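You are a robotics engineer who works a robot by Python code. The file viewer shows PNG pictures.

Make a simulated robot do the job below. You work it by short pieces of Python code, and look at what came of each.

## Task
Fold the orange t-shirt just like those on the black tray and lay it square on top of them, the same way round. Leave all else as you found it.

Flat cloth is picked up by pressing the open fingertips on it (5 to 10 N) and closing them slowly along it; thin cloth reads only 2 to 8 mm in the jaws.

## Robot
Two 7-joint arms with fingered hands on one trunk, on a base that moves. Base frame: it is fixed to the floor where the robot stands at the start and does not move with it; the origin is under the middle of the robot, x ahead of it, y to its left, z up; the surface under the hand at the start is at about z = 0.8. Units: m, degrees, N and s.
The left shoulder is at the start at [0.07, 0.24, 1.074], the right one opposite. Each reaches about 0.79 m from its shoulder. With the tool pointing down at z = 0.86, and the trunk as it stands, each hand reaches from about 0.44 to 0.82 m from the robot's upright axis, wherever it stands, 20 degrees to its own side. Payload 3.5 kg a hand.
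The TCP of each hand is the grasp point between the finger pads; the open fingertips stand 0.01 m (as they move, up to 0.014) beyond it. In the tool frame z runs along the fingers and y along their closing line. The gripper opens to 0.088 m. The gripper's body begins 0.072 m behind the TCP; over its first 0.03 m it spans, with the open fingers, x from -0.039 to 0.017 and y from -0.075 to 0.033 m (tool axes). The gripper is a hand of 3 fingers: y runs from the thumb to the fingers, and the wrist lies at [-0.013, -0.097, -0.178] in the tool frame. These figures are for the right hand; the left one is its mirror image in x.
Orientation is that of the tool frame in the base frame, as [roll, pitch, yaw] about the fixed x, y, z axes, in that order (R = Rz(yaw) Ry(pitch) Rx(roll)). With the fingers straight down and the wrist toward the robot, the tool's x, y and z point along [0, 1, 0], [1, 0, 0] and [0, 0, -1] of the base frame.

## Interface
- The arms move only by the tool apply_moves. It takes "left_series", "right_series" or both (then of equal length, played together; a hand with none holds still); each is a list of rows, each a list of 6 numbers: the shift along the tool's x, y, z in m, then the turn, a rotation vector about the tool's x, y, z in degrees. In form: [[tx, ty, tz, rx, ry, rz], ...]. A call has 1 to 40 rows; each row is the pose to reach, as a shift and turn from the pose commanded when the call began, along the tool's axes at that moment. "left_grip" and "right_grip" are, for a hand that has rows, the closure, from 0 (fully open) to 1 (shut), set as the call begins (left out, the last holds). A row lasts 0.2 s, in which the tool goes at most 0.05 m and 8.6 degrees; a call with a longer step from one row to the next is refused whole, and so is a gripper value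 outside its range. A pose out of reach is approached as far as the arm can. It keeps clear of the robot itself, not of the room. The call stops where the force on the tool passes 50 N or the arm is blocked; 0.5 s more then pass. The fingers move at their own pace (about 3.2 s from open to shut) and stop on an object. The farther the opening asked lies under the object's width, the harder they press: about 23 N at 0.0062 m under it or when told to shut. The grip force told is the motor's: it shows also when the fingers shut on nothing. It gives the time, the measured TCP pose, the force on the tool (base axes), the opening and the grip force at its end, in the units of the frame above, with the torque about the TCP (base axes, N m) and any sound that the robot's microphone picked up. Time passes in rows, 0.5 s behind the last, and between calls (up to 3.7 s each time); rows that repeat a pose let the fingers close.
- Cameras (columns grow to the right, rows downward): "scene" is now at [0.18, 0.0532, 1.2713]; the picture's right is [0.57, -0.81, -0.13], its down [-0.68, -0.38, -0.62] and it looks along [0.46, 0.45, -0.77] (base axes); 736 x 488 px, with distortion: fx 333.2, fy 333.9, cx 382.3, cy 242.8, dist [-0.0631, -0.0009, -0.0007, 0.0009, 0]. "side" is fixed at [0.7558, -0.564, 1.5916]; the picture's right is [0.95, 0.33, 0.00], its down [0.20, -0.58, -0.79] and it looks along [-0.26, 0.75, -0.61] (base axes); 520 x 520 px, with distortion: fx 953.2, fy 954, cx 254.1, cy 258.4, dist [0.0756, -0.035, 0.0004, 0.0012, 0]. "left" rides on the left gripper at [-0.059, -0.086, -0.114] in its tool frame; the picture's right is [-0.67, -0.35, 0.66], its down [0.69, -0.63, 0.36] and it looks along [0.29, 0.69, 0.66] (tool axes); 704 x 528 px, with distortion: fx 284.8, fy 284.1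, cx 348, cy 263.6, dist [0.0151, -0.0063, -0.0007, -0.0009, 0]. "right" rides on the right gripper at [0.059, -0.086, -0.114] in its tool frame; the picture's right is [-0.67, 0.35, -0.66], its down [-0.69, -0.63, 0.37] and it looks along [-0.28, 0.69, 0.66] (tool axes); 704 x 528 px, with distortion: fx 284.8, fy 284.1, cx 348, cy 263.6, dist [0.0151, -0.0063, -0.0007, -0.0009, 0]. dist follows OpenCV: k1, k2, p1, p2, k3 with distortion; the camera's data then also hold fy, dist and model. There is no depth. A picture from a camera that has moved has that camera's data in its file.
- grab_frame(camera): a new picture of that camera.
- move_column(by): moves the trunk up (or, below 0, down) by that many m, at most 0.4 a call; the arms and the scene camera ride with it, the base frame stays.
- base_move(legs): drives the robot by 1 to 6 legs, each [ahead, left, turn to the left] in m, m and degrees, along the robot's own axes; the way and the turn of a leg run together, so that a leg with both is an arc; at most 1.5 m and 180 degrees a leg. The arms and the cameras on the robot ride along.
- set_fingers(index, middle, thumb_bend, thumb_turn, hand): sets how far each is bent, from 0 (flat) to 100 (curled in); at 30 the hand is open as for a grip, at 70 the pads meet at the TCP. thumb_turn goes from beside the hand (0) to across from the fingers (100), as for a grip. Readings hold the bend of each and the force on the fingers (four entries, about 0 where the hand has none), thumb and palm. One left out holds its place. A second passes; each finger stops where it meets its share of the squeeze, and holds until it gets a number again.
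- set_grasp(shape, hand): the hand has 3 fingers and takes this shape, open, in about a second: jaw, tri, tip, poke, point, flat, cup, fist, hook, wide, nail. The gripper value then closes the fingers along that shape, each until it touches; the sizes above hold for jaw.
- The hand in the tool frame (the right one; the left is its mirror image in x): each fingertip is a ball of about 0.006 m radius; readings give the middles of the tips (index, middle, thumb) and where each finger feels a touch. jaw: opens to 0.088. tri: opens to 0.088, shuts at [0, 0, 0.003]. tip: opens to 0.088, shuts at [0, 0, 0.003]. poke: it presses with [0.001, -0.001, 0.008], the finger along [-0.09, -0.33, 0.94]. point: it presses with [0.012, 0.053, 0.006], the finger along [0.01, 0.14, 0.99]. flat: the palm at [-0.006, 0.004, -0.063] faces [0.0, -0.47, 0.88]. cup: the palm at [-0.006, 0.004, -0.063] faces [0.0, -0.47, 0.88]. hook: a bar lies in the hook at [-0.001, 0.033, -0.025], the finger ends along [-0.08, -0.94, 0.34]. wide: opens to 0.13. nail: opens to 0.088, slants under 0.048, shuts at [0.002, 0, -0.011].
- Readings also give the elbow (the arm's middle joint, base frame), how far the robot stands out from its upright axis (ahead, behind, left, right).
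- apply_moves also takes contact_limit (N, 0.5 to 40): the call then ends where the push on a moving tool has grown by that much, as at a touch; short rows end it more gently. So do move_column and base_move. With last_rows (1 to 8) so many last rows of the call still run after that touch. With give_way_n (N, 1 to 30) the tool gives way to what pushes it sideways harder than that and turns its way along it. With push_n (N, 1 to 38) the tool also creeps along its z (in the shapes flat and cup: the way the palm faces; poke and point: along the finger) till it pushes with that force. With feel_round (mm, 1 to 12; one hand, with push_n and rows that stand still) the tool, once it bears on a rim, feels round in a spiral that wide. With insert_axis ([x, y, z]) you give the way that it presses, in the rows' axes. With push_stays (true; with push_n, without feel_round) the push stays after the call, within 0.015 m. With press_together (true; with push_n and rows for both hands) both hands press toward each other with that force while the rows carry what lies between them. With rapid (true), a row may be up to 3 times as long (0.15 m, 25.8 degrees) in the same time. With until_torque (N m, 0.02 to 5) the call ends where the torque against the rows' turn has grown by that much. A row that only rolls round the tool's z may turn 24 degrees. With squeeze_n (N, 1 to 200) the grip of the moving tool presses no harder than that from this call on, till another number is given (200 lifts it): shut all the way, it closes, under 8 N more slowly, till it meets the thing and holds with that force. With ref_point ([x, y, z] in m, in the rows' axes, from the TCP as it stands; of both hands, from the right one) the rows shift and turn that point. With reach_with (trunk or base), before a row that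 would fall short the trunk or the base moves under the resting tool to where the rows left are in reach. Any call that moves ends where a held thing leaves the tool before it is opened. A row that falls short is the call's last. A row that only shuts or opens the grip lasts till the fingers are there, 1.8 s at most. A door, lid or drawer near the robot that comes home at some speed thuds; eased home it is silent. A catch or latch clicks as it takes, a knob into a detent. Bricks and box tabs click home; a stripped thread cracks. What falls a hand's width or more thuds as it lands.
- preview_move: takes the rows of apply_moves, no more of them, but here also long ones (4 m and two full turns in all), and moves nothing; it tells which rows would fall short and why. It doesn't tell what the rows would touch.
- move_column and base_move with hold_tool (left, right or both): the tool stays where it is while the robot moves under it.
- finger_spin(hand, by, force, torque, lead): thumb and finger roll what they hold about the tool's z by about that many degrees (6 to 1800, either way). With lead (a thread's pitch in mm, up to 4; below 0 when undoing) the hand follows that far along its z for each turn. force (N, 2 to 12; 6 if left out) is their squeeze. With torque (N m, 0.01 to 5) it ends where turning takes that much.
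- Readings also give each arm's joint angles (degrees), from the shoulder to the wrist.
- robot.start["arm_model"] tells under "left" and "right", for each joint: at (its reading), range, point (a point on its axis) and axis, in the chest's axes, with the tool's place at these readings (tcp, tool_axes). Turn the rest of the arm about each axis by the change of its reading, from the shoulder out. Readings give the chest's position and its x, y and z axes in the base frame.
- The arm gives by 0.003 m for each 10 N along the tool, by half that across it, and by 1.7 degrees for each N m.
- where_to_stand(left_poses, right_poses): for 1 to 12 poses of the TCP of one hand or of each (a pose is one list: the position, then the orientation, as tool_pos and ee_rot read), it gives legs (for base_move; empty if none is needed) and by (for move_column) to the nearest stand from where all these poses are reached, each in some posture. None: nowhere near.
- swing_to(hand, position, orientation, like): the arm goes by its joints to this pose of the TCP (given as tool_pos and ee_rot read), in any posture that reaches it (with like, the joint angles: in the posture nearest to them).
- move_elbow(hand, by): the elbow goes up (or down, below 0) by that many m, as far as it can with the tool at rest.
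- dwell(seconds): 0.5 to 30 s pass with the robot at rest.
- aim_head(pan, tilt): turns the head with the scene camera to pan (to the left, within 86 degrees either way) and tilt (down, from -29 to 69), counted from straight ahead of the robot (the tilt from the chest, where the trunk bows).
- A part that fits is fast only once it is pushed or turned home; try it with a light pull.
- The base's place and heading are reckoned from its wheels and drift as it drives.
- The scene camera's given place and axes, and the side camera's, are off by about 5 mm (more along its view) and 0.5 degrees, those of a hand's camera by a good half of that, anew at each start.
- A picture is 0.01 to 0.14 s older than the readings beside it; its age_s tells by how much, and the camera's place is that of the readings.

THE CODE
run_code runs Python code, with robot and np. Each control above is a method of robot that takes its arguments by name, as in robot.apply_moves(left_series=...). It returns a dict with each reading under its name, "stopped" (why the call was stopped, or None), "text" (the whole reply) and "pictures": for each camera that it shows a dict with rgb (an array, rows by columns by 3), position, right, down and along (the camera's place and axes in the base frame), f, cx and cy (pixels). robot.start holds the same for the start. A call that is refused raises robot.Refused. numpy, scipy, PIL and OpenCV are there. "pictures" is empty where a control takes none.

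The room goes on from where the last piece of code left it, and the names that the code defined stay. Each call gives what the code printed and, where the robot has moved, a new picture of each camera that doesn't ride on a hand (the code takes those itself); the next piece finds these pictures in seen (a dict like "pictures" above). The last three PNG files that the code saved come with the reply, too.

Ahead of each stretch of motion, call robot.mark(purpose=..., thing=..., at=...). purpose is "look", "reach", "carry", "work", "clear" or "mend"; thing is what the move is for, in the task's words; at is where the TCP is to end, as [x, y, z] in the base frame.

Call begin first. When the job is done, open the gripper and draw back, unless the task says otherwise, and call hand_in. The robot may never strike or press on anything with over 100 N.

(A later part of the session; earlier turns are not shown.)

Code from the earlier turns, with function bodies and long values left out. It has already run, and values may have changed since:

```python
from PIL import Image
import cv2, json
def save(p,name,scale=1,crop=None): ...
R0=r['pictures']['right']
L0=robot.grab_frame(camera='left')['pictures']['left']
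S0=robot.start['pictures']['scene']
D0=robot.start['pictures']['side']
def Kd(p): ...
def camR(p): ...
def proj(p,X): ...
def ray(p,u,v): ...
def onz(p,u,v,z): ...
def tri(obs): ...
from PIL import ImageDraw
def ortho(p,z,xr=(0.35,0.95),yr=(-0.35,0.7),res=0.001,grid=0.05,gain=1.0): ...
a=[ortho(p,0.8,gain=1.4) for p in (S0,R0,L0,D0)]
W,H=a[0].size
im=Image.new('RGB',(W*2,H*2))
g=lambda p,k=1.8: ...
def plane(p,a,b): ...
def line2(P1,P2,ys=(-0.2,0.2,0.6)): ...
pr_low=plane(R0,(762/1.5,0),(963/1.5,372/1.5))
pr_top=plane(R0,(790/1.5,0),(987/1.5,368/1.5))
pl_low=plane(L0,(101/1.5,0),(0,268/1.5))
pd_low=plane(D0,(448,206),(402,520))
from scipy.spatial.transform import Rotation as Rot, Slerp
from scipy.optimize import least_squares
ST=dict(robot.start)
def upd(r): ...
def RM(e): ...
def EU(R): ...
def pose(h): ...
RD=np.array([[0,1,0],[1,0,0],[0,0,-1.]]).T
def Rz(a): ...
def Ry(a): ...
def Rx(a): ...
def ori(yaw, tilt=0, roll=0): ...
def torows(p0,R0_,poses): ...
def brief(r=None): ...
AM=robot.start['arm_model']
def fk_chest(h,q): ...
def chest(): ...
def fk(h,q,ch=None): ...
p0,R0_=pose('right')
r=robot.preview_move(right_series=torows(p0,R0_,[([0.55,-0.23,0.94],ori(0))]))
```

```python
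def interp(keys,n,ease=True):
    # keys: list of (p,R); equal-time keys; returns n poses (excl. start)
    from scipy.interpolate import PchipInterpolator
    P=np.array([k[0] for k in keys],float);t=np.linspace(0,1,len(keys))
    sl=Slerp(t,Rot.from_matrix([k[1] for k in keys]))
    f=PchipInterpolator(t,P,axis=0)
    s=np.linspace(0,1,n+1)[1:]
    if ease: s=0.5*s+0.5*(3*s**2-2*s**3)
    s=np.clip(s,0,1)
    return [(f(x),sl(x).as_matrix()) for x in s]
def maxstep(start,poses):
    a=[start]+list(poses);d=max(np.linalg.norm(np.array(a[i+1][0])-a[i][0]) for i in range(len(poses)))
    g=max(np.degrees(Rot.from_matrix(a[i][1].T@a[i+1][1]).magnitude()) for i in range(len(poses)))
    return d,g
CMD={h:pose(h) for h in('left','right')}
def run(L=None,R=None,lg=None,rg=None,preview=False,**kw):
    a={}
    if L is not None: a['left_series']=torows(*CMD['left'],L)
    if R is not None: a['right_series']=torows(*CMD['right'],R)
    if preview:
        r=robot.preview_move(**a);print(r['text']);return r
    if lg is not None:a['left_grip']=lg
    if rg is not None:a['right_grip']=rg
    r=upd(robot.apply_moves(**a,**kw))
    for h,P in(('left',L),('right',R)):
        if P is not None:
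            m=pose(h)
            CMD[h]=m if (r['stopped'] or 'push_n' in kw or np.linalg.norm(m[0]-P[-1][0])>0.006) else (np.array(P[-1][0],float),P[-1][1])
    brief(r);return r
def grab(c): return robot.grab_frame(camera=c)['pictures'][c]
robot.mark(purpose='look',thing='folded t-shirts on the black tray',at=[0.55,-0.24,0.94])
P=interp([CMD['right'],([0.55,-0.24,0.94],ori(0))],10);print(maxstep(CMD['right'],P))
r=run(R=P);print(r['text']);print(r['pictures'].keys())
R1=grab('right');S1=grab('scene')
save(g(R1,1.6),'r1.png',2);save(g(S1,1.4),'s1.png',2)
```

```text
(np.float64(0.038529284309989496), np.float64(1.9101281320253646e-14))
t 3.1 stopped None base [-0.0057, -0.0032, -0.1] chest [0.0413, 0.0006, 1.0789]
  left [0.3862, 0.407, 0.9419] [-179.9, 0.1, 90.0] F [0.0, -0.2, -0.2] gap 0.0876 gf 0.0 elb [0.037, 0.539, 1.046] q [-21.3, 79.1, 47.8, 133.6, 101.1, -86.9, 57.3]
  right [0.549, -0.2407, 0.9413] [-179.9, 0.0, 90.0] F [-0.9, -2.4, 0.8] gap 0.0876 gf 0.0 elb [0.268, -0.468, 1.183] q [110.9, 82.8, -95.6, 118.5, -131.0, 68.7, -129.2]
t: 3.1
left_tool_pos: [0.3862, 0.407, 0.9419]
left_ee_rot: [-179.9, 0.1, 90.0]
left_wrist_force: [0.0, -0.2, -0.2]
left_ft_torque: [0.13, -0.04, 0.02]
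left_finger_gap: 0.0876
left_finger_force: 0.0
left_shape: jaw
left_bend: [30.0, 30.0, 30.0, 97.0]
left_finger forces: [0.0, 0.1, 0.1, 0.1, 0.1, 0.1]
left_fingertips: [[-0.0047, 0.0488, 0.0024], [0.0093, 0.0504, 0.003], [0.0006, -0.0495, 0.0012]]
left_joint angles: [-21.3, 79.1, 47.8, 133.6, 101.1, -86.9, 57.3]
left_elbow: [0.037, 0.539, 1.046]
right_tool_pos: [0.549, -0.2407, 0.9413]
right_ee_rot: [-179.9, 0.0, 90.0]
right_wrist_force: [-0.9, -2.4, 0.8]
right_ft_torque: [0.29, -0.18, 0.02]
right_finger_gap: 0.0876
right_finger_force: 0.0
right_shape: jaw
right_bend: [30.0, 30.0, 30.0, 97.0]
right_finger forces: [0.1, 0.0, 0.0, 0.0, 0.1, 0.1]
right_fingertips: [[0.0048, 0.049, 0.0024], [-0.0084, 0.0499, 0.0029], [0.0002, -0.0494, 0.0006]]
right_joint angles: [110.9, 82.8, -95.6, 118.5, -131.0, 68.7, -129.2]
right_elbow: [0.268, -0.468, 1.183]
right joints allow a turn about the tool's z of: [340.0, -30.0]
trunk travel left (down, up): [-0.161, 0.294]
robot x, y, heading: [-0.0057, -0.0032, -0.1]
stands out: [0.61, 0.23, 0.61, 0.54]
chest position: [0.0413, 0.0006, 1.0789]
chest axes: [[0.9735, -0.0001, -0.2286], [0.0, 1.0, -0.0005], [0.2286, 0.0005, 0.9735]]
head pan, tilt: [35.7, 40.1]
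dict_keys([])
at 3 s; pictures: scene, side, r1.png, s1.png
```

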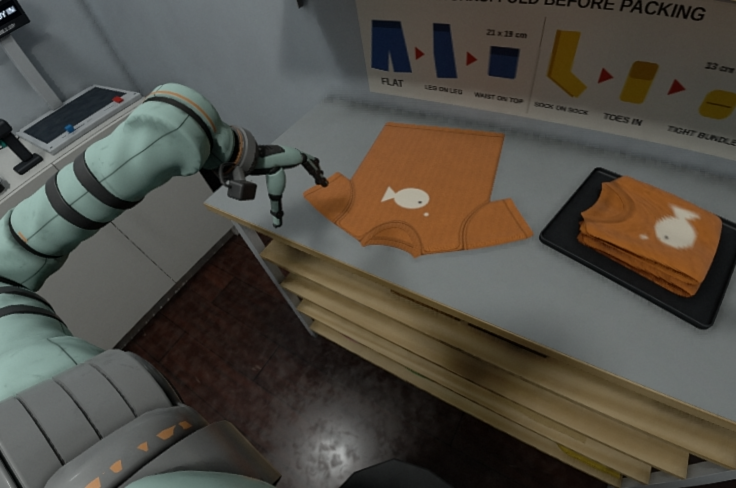

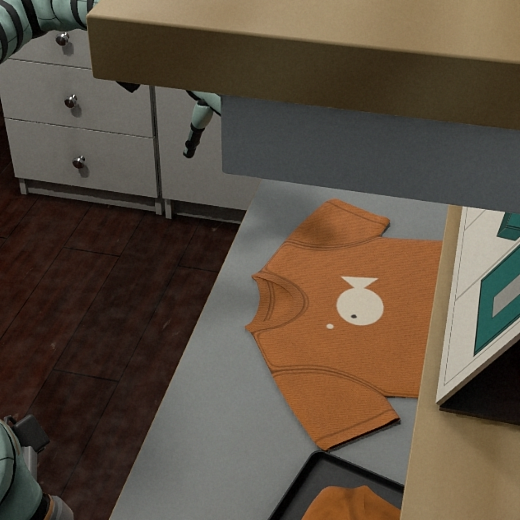

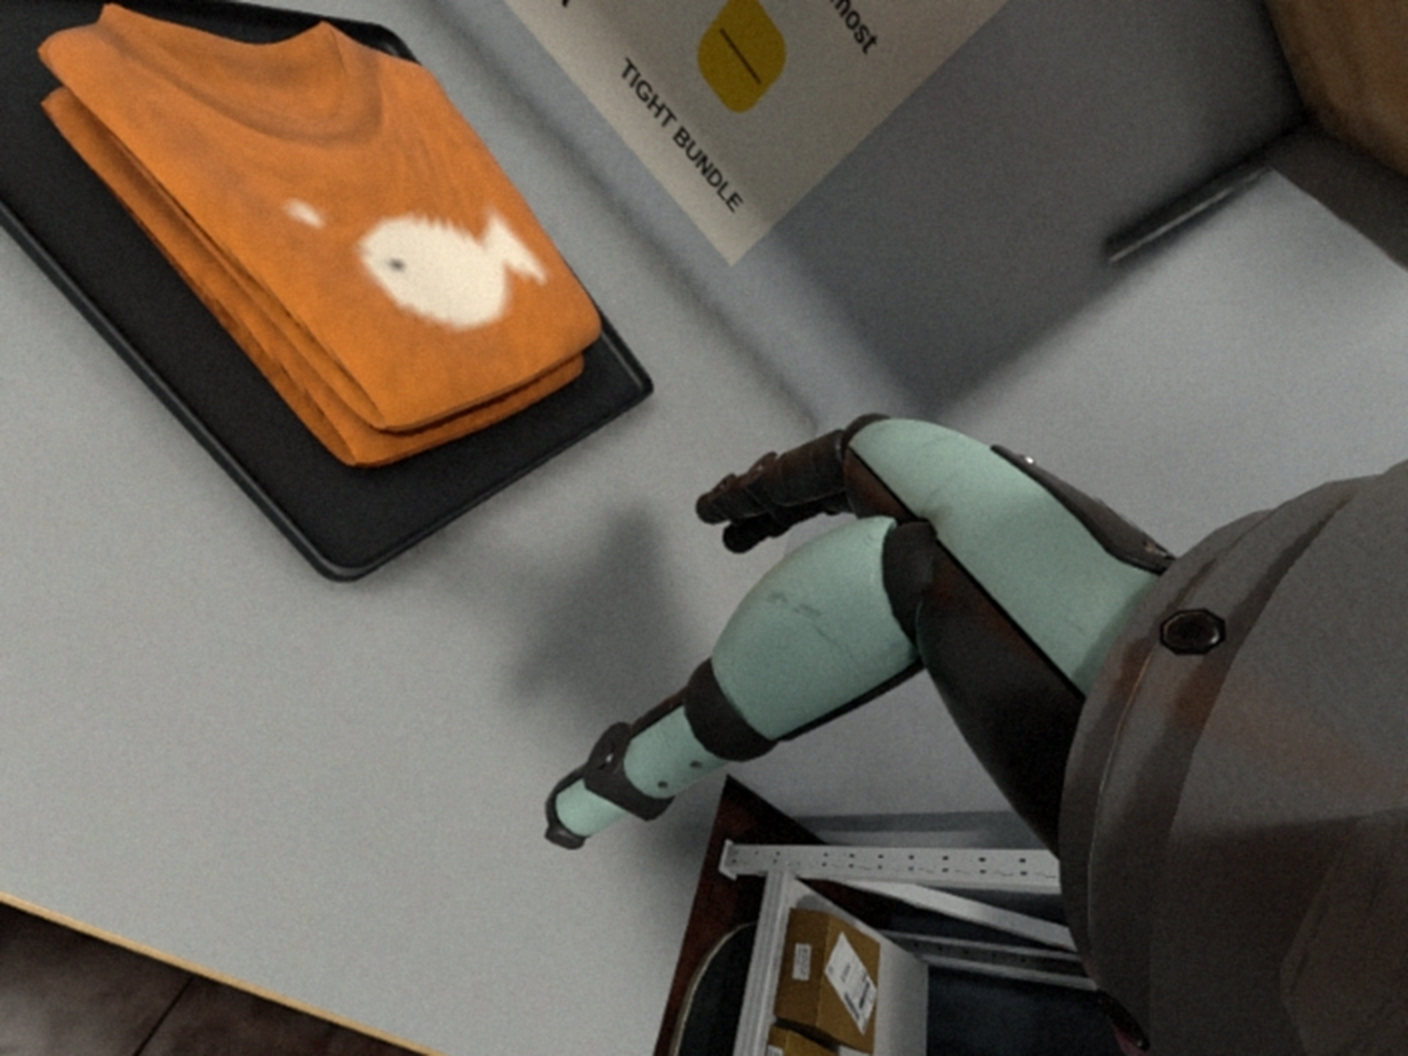

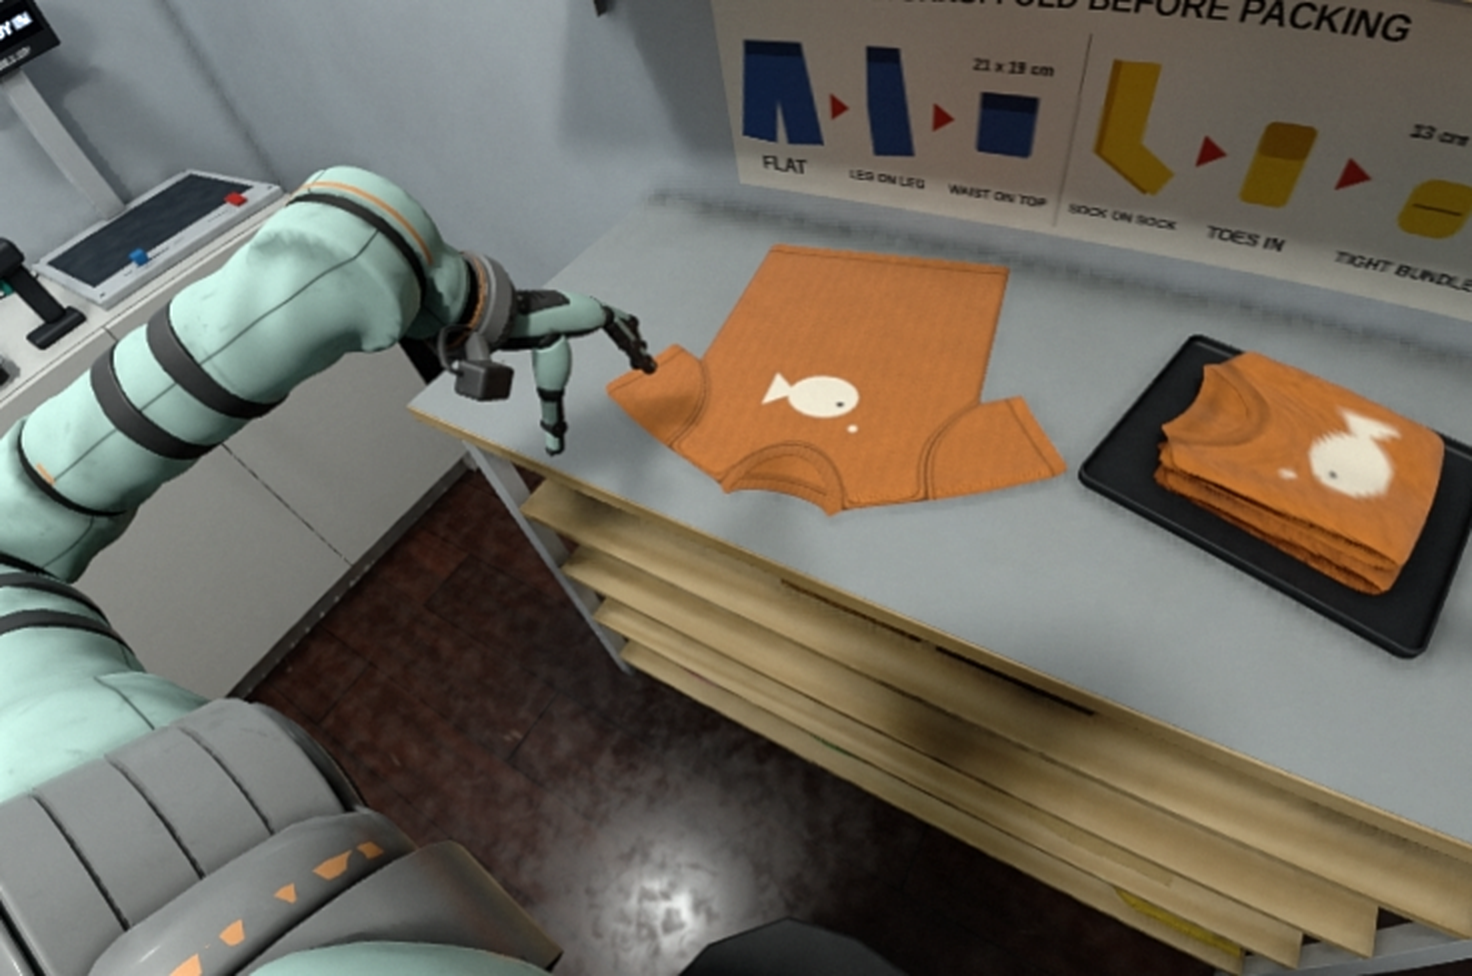

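```python
print('eye',tri([(S1,1332/2,475/2),(R1,397/2,265/2)]))
print('bubble',tri([(S1,1287/2,473/2),(R1,305/2,213/2)]))
print('collar far',tri([(S1,1204/2,366/2),(R1,324/2,23/2),(R0,250+545/6,160+178/6)]))
print('collar near',tri([(S1,1163/2,426/2),(R1,108/2,5/2),(R0,250+372/6,160+300/6)]))
print('sh far',tri([(S1,1250/2,352/2),(R1,420/2,65/2),(R0,250+662/6,160+202/6)]))
print('fold near',tri([(S1,1398/2,566/2),(R1,388/2,428/2)]))
print('fold far',tri([(S1,1442/2,438/2),(R1,600/2,322/2)]))
print('tray nr',tri([(S1,1412/2,657/2),(R1,340/2,578/2)]))
a=[ortho(p,0.84,xr=(0.52,0.88),yr=(-0.24,0.12),res=0.0005,gain=1.5,grid=0.02) for p in (S1,R1)]
W,H=a[0].size
im=Image.new('RGB',(W*2,H))
for i,x in enumerate(a): im.paste(x,((i%2)*W,0))
im.save('o.png')
save(g(R1,1.8),'r1c.png',4,(0,0,340,300))
save(g(S1,1.8),'s1c.png',6,(530,155,736,335))
```

```text
eye (array([ 0.6692, -0.0845,  0.8359]), [array([ 0.6, -1.8]), array([-1.9,  2.7])])
bubble (array([ 0.6517, -0.0532,  0.8381]), [array([ 0.4, -1.6]), array([-1.8,  2.5])])
collar far (array([0.7544, 0.0319, 0.8358]), [array([ 0.2, -2.4]), array([-0.9,  0.6]), array([-0.7,  1.8])])
collar near (array([0.665 , 0.0453, 0.832 ]), [array([-0.7, -2.2]), array([-0.6,  1.4]), array([0.1, 1.9])])
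sh far (array([0.7829, 0.0002, 0.8431]), [array([ 0.6, -2.3]), array([-0.8,  0.4]), array([-0.9,  1.6])])
fold near (array([ 0.6044, -0.1381,  0.8329]), [array([-0. , -1.7]), array([-1.2,  2.8])])
fold far (array([ 0.7502, -0.1573,  0.8387]), [array([ 0.9, -1.5]), array([-1.7,  1.6])])
tray nr (array([ 0.5576, -0.168 ,  0.8015]), [array([-0.7, -2. ]), array([-0.6,  3.5])])
at 3 s; pictures: o.png, r1c.png, s1c.png
```

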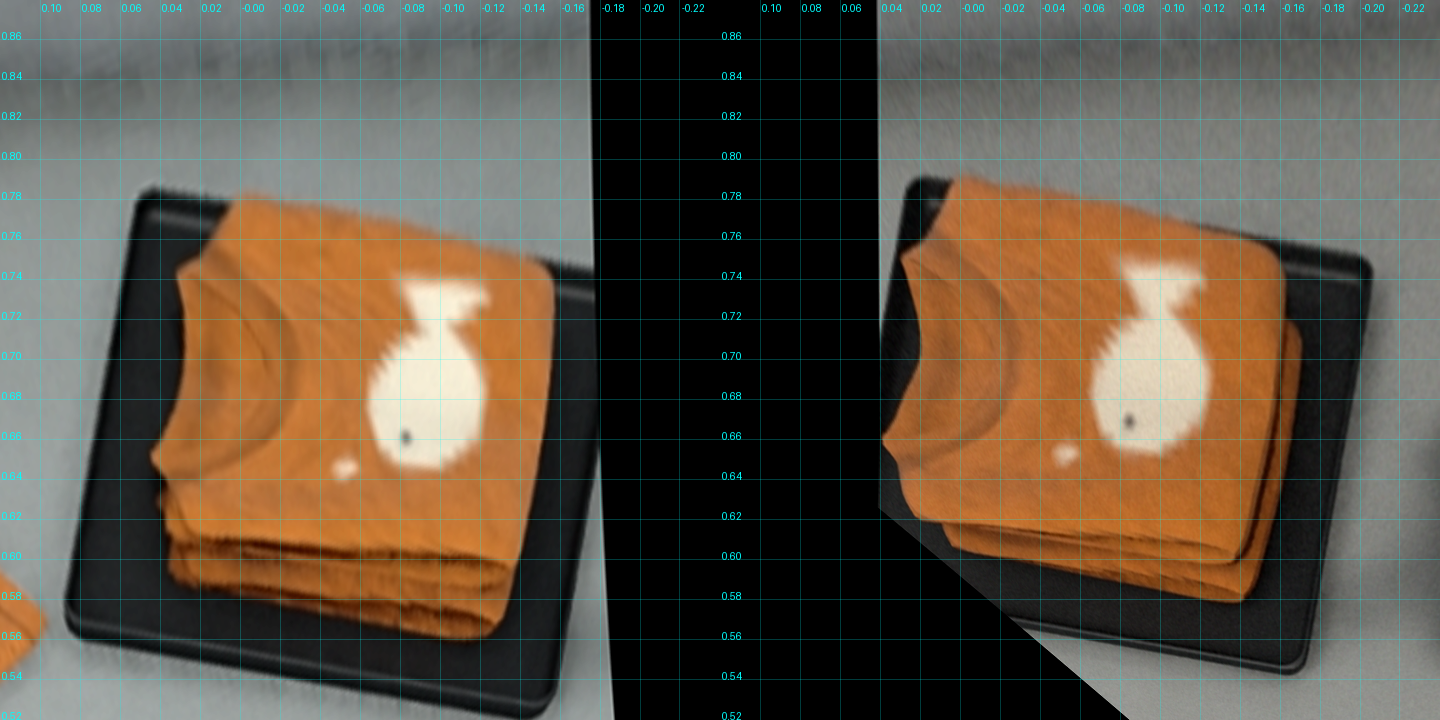

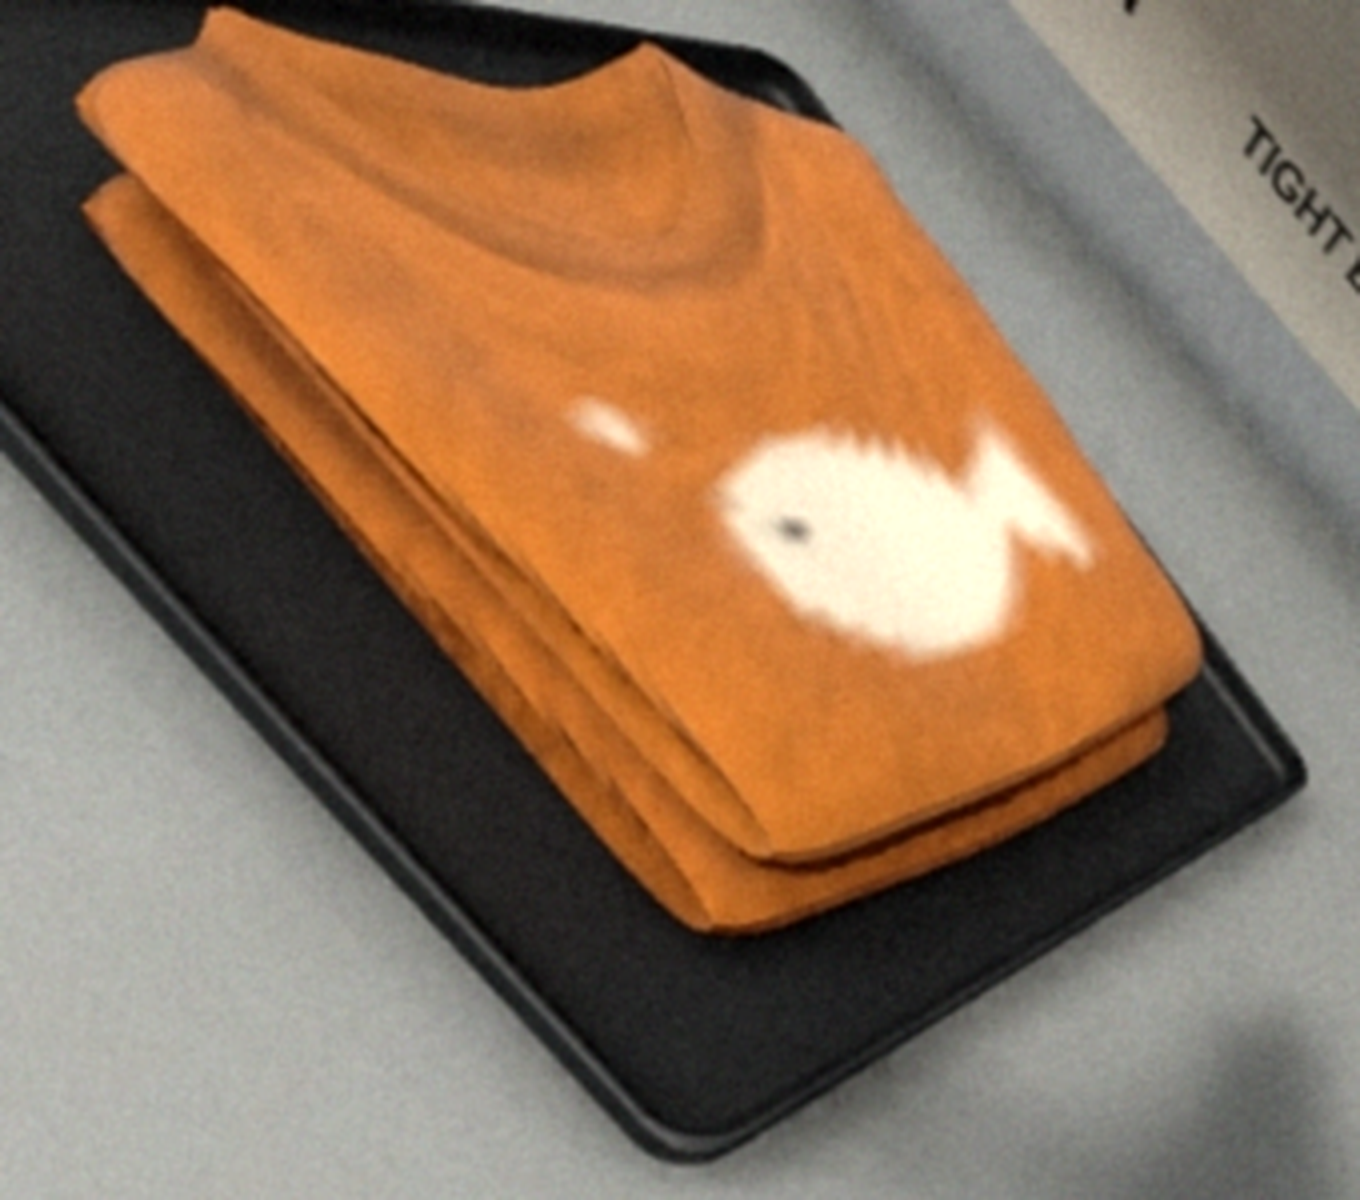

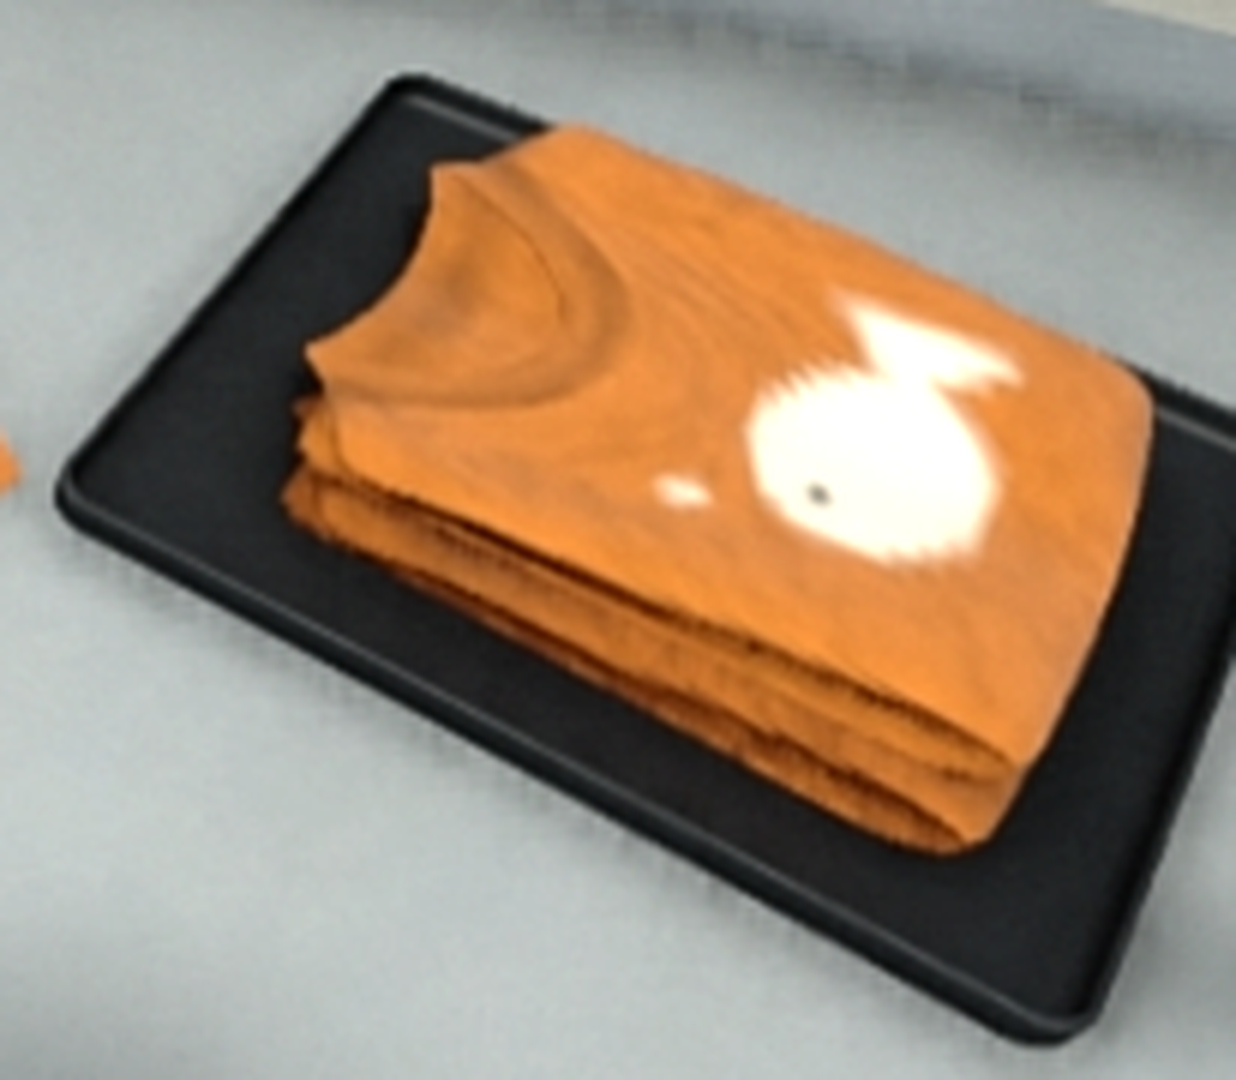

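```python
print('table FL',onz(S1,204,203,0.8),'BL',onz(S1,325,100,0.8))
print('base front',[onz(S1,395,460,z) for z in(0.1,0.2,0.3)])
print('left counter', onz(S1,120,345,0.0),onz(S1,235,232,0.0), 'side',onz(D0,245,222,0),onz(D0,22,193,0))
print('table leg',onz(S1,315,336,0))
print('wall/poster',tri([(S0,741/2,183/2),(L0,110/1.5,235/1.5)]),tri([(R1,731/2,266/2),(R0,818/1.5,241/1.5)]))
im=Image.new('RGB',(2200,1100))
im.paste(ortho(S1,0.803,xr=(0.38,0.93),yr=(0.06,0.61),res=0.0005,gain=1.4),(0,0))
im.paste(ortho(L0,0.803,xr=(0.38,0.93),yr=(0.06,0.61),res=0.0005,gain=1.6),(1100,0));im.save('o.png')
def ik(h,p,R,q0,ch=None,w=0.0):
    rg=np.array(AM[h]['range'],float);q0=np.clip(q0,rg[:,0]+2.1,rg[:,1]-2.1)
    def f(q):
        a,B,pts=fk(h,q,ch)
        return np.r_[(a-p)*100,Rot.from_matrix(B@R.T).as_rotvec()*20,(q-q0)*0.0005]
    s=least_squares(f,q0,bounds=(rg[:,0]+2,rg[:,1]-2),max_nfev=60)
    return s.x,np.linalg.norm(s.fun[:3])/100,np.degrees(np.linalg.norm(s.fun[3:6])/20)
def okp(h,poses):
    r=robot.preview_move(**{h+'_series':torows(*CMD[h],poses)});return r
r=okp('left',[([0.42,0.13,0.81],ori(0))]);print(r)
r=okp('left',[([0.40,0.13,1.18],ori(0))]);print(r['text'])
r=okp('left',[([0.80,0.13,0.81],ori(0))]);print(r['text'])
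```

```text
table FL [0.3548 0.7629 0.8   ] BL [0.8299 0.7972 0.8   ]
base front [array([0.2008, 0.2113, 0.1   ]), array([0.199 , 0.1977, 0.2   ]), array([0.1972, 0.184 , 0.3   ])]
left counter [-0.1693  1.5287  0.    ] [0.5955 1.5696 0.    ] side [0.0055 1.5376 0.    ] [-0.6732  1.461   0.    ]
table leg [0.3867 0.7523 0.    ]
wall/poster (array([0.5314, 0.4178, 1.0519]), [array([-33.1,  -9.5]), array([ 77.1, -46.5])]) (array([ 0.6353, -0.1265,  1.0533]), [array([  40. , -267.2]), array([-33.1,  80.3])])
{'stopped': None, 'text': 'left hand would fall short: row 1 (row 1: joint 1, 2 at its end (1 is at the shoulder); short by 0.049 m and 0.0 degrees; another posture of the arm reaches the last pose; with reach_with the robot looks for a place from which the rows are in reach)\nleft fingertips at the last pose, as now bent (base frame): [[0.468, 0.124, 0.809], [0.469, 0.138, 0.808], [0.369, 0.129, 0.81]]', 'left hand would fall short': 'row 1 (row 1: joint 1, 2 at its end (1 is at the shoulder); short by 0.049 m and 0.0 degrees; another posture of the arm reaches the last pose; with reach_with the robot looks for a place from which the rows are in reach)', 'left fingertips at the last pose, as now bent (base frame)': [[0.468, 0.124, 0.809], [0.469, 0.138, 0.808], [0.369, 0.129, 0.81]], 'pictures': {}}
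every row is in reach
left fingertips at the last pose, as now bent (base frame): [[0.448, 0.124, 1.179], [0.449, 0.138, 1.178], [0.349, 0.129, 1.18]]
left hand would fall short: row 1 (row 1: the arm is stretched; short by 0.029 m and 0.0 degrees; the last pose is in reach with the trunk moved by -0.15 m; with reach_with the robot looks for a place from which the rows are in reach)
left fingertips at the last pose, as now bent (base frame): [[0.848, 0.124, 0.809], [0.849, 0.138, 0.809], [0.749, 0.129, 0.81]]
at 3 s; pictures: scene, side
```

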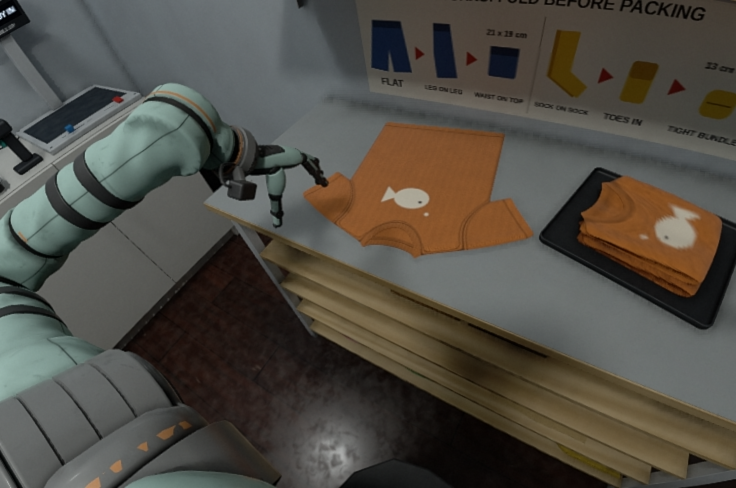

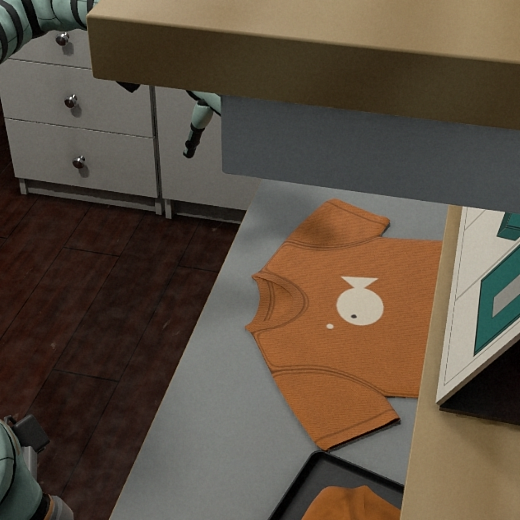

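View /workdir/runs/start0/o.png

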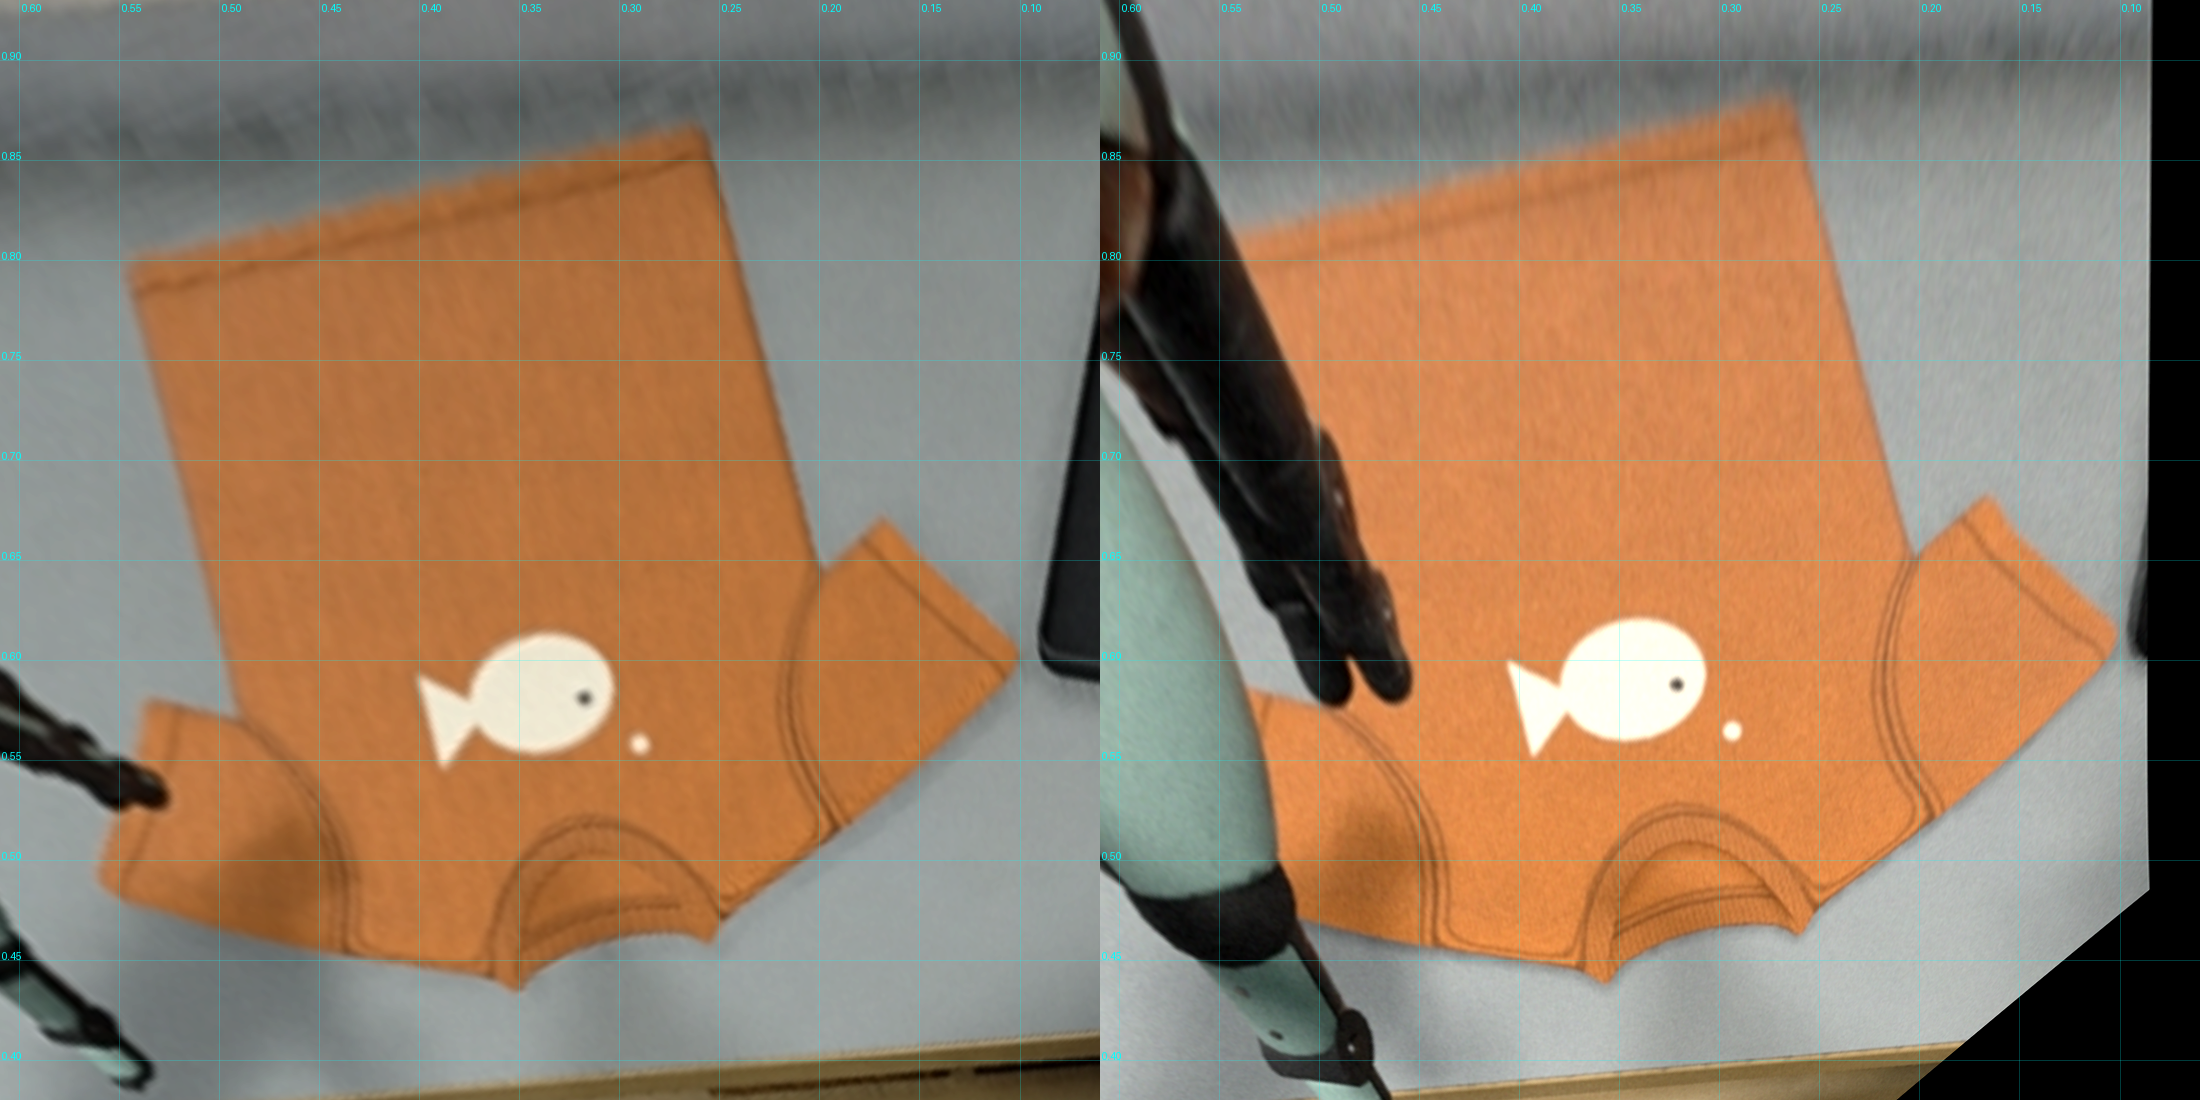

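```python
def base(): 
    b=ST['robot x, y, heading'];return np.array([b[0],b[1],0.]),b[2]
def rel2now(poses):
    b,hd=base();return [(b+Rz(hd)@np.array(p),Rz(hd)@R) for p,R in poses]
def pv(h,poses,rel=True):
    r=robot.preview_move(**{h+'_series':torows(*CMD[h],rel2now(poses) if rel else poses)});return r['text'].split('\n')[0]
for D in (0.33,0.37,0.41):
    for h,s in(('left',1),('right',-1)):
        for yw in (20,40):
            u0=0.09 if s>0 else 0.13
            path=[([D+u0,s*0.12,0.87],ori(-s*yw)),([D+u0,s*0.12,0.81],ori(-s*yw)),([D+0.11,s*0.12,1.0],ori(-s*yw)),([D+0.0,s*0.12,1.18],ori(-s*yw)),([D+0.2,s*0.12,0.98],ori(-s*yw,20)),([D+0.385,s*0.12,0.815],ori(-s*yw))]
            print(D,h,yw,pv(h,path))
```

```text
0.33 left 20 left hand would fall short: row 1, 2, 3, 6 (row 1: joint 1, 2 at its end (1 is at the shoulder); short by 0.004 m and 0.0 degrees; another posture of the arm reaches the last pose; with reach_with the robot looks for a place from which the rows are in reach)
0.33 left 40 every row is in reach
0.33 right 20 every row is in reach
0.33 right 40 right hand would fall short: row 6 (row 6: joint 7 at its end (1 is at the shoulder); short by 0.082 m and 7.0 degrees; another posture of the arm reaches the last pose; with reach_with the robot looks for a place from which the rows are in reach)
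0.37 left 20 every row is in reach
0.37 left 40 every row is in reach
0.37 right 20 right hand would fall short: row 6 (row 6: joint 7 at its end (1 is at the shoulder); short by 0.011 m and 1.0 degrees; another posture of the arm reaches the last pose; with reach_with the robot looks for a place from which the rows are in reach)
0.37 right 40 right hand would fall short: row 6 (row 6: joint 7 at its end (1 is at the shoulder); short by 0.127 m and 10.0 degrees; another posture of the arm reaches the last pose; with reach_with the robot looks for a place from which the rows are in reach)
0.41 left 20 left hand would fall short: row 6 (row 6: the arm is stretched; short by 0.021 m and 2.0 degrees; the last pose is in reach with the trunk moved by -0.15 m; with reach_with the robot looks for a place from which the rows are in reach)
0.41 left 40 left hand would fall short: row 6 (row 6: the arm is stretched; short by 0.039 m and 3.0 degrees; the last pose is in reach with the trunk moved by -0.1 m; with reach_with the robot looks for a place from which the rows are in reach)
0.41 right 20 right hand would fall short: row 6 (row 6: joint 7 at its end (1 is at the shoulder); short by 0.048 m and 4.0 degrees; the last pose is in reach with the trunk moved by -0.15 m; with reach_with the robot looks for a place from which the rows are in reach)
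0.41 right 40 right hand would fall short: row 4, 6 (row 4: joint 7 at its end (1 is at the shoulder); short by 0.017 m and 1.0 degrees; the last pose is in reach with the trunk moved by -0.1 m; with reach_with the robot looks for a place from which the rows are in reach)
at 3 s; pictures: scene, side
```

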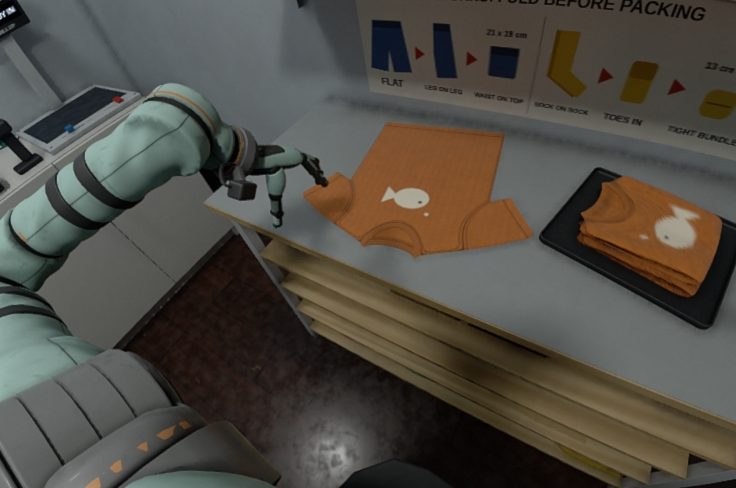

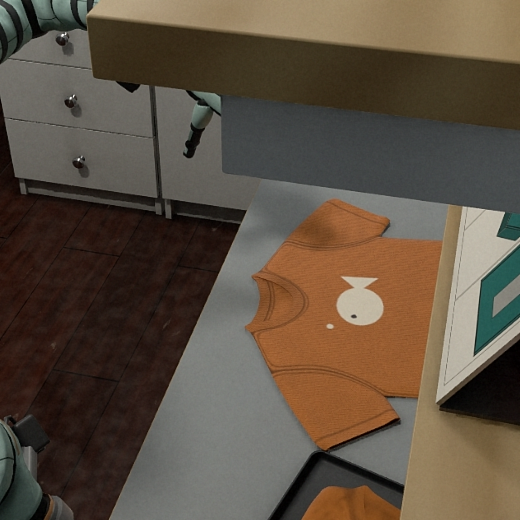

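```python
CH0=(np.array([0.047,0.004,1.0789]),np.array(ST['chest axes']).T)  # chest relative to base axis
def swivel(h,q,ch=CH0):
    p,R,pts=fk(h,q,ch);S=pts[1];E=pts[3];W=wristc(p,R,h)
    a=(W-S)/np.linalg.norm(W-S);dn=np.array([0,0,-1.]);dn-=a*(dn@a);dn/=np.linalg.norm(dn)
    out=np.cross(dn,a);out*=(-1 if h=='left' else 1)*(-1)
    if out[1]*(1 if h=='left' else -1)<0: out=-out
    e=E-S;return np.degrees(np.arctan2(e@out,e@dn))
def wristc(p,R,h): return p+R@np.array([-0.013 if h=='right' else 0.013,-0.097,-0.178])
rng=np.random.default_rng(0)
def sols(h,p,R,n=40):
    rg=np.array(AM[h]['range'],float);out=[]
    for i in range(n):
        q0=rng.uniform(rg[:,0],rg[:,1]);s=1 if h=='left' else -1
        q,e,a=ik(h,np.array(p),R,q0,CH0)
        if e<0.002 and a<0.5: out.append((swivel(h,q),q))
    out.sort(key=lambda x:x[0]);return out
for h in('left','right'): print(h,swivel(h,ST[h+'_joint angles']))
for p,R in(([0.74,-0.12,0.815],ori(25)),([0.46,-0.12,0.81],ori(25)),([0.36,-0.12,1.18],ori(25))):
    print(p)
    for s,q in sols('right',p,R,30): print('  ',round(s),np.round(q),np.round(fk('right',q,CH0)[2][3],2))
```

```text
left 77.62624006328468
right 108.48122459716092
[0.74, -0.12, 0.815]
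   -125 [113.  -1. 145.  46.  83.  50. 106.] [ 0.39 -0.13  1.09]
   -125 [113.  -1. 145.  46. -71. -50. -48.] [ 0.39 -0.13  1.09]
   -113 [110.  -5. 133.  46. -60. -55. -45.] [ 0.39 -0.12  1.08]
   -103 [107.  -7. 123.  47.  97.  60. 106.] [ 0.38 -0.11  1.06]
   -91 [102.  -9. 110.  47. 105.  65. 107.] [ 0.38 -0.11  1.04]
   -46 [ 84.  -7.  59.  47. 134.  80. 118.] [ 0.37 -0.14  0.98]
   3 [ 74.   8.  10.  46.  38. -82.   5.] [ 0.38 -0.21  0.95]
   3 [ 74.   8.  10.  46.  38. -82.   6.] [ 0.38 -0.21  0.95]
   17 [ 73.  13.  -3.  46.  48. -80.  10.] [ 0.38 -0.23  0.95]
   27 [ 74.  17. -12.  46.  55. -77.  13.] [ 0.38 -0.24  0.96]
   35 [  75.   20.  -20.   46. -162.   75.  154.] [ 0.38 -0.25  0.96]
   40 [  75.   22.  -24.   46. -158.   73.  156.] [ 0.38 -0.26  0.97]
   43 [  76.   23.  -27.   46. -155.   72.  157.] [ 0.39 -0.26  0.97]
   45 [ 76.  23. -29.  46.  66. -72.  18.] [ 0.39 -0.27  0.97]
   52 [ 77.  26. -35.  46.  71. -69.  19.] [ 0.39 -0.27  0.98]
   55 [  78.   27.  -38.   46. -145.   68.  162.] [ 0.39 -0.28  0.99]
   138 [ 107.   32. -123.   47.  -54.   30.  170.] [ 0.41 -0.26  1.11]
   159 [ 112.   26. -144.   46.  -15.   25.  152.] [ 0.41 -0.23  1.12]
   161 [ 113.   26. -145.   46.  -13.   25.  151.] [ 0.41 -0.23  1.12]
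[0.46, -0.12, 0.81]
   -23 [  26.  -21.    6.  129.   42. -133.   19.] [ 0.17 -0.12  0.8 ]
   -23 [ 26. -21.   6. 129. 124. 133. 102.] [ 0.17 -0.12  0.8 ]
   -19 [ 26. -18.   4. 129. 126. 133. 105.] [ 0.17 -0.14  0.8 ]
   -10 [  26.  -10.   -0.  129.   51. -134.   32.] [ 0.17 -0.17  0.79]
   25 [ 30.  21. -17. 129. 160. 122. 153.] [ 0.21 -0.32  0.81]
   28 [ 31.  23. -18. 130. 162. 121. 156.] [ 0.22 -0.33  0.81]
   86 [ 66.  63. -65. 131.  62. -80.  86.] [ 0.31 -0.45  1.01]
   89 [ 69.  64. -68. 131.  62. -78.  88.] [ 0.31 -0.45  1.02]
   91 [ 71.  65. -71. 131.  61. -77.  89.] [ 0.31 -0.45  1.03]
   97 [  79.   67.  -81.  132. -161.   72. -127.] [ 0.32 -0.44  1.06]
   98 [ 81.  67. -82. 132.  58. -71.  93.] [ 0.32 -0.44  1.06]
   101 [ 85.  67. -87. 132.  57. -69.  95.] [ 0.33 -0.44  1.08]
   118 [ 106.   64. -112.  131.   49.  -57.  108.] [ 0.34 -0.41  1.15]
   119 [ 107.   64. -113.  131. -162.   57. -102.] [ 0.35 -0.41  1.15]
   119 [ 107.   64. -113.  131. -162.   57. -102.] [ 0.35 -0.41  1.15]
   119 [ 107.   64. -113.  131. -162.   57. -102.] [ 0.35 -0.41  1.15]
   119 [ 107.   64. -113.  131. -162.   57. -102.] [ 0.35 -0.41  1.15]
   143 [ 128.   51. -139.  130.   31.  -45.  134.] [ 0.36 -0.33  1.23]
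[0.36, -0.12, 1.18]
   90 [ 123.   77.  -47.  126.  147. -114.   99.] [ 0.28 -0.43  1.24]
   104 [ 146.   83.  -75.  127.  -95.   96. -153.] [ 0.22 -0.44  1.28]
   115 [ 168.   84. -102.  127.  -86.   84. -153.] [ 0.18 -0.44  1.31]
   115 [ 168.   84. -102.  127.  -86.   84. -153.] [ 0.18 -0.44  1.31]
   123 [ -1. 137.  66. 118. 149. -82.  68.] [ 0.15 -0.42  1.3 ]
   123 [ -1. 137.  66. 118. 149. -81.  68.] [ 0.15 -0.42  1.3 ]
   135 [  15.  142.   47.  118.  -66.   73. -162.] [ 0.12 -0.41  1.32]
   135 [  16.  143.   46.  118.  -65.   72. -163.] [ 0.11 -0.41  1.32]
   135 [ 16. 143.  46. 118. 155. -72.  57.] [ 0.11 -0.41  1.32]
   140 [ 20. 145.  41. 119. 158. -69.  53.] [ 0.1  -0.4   1.33]
   140 [ 20. 145.  41. 119. 158. -69.  53.] [ 0.1  -0.4   1.33]
   140 [  20.  145.   41.  119.  -60.   69. -165.] [ 0.1  -0.4   1.33]
at 3 s; pictures: none, as the robot has not moved
```

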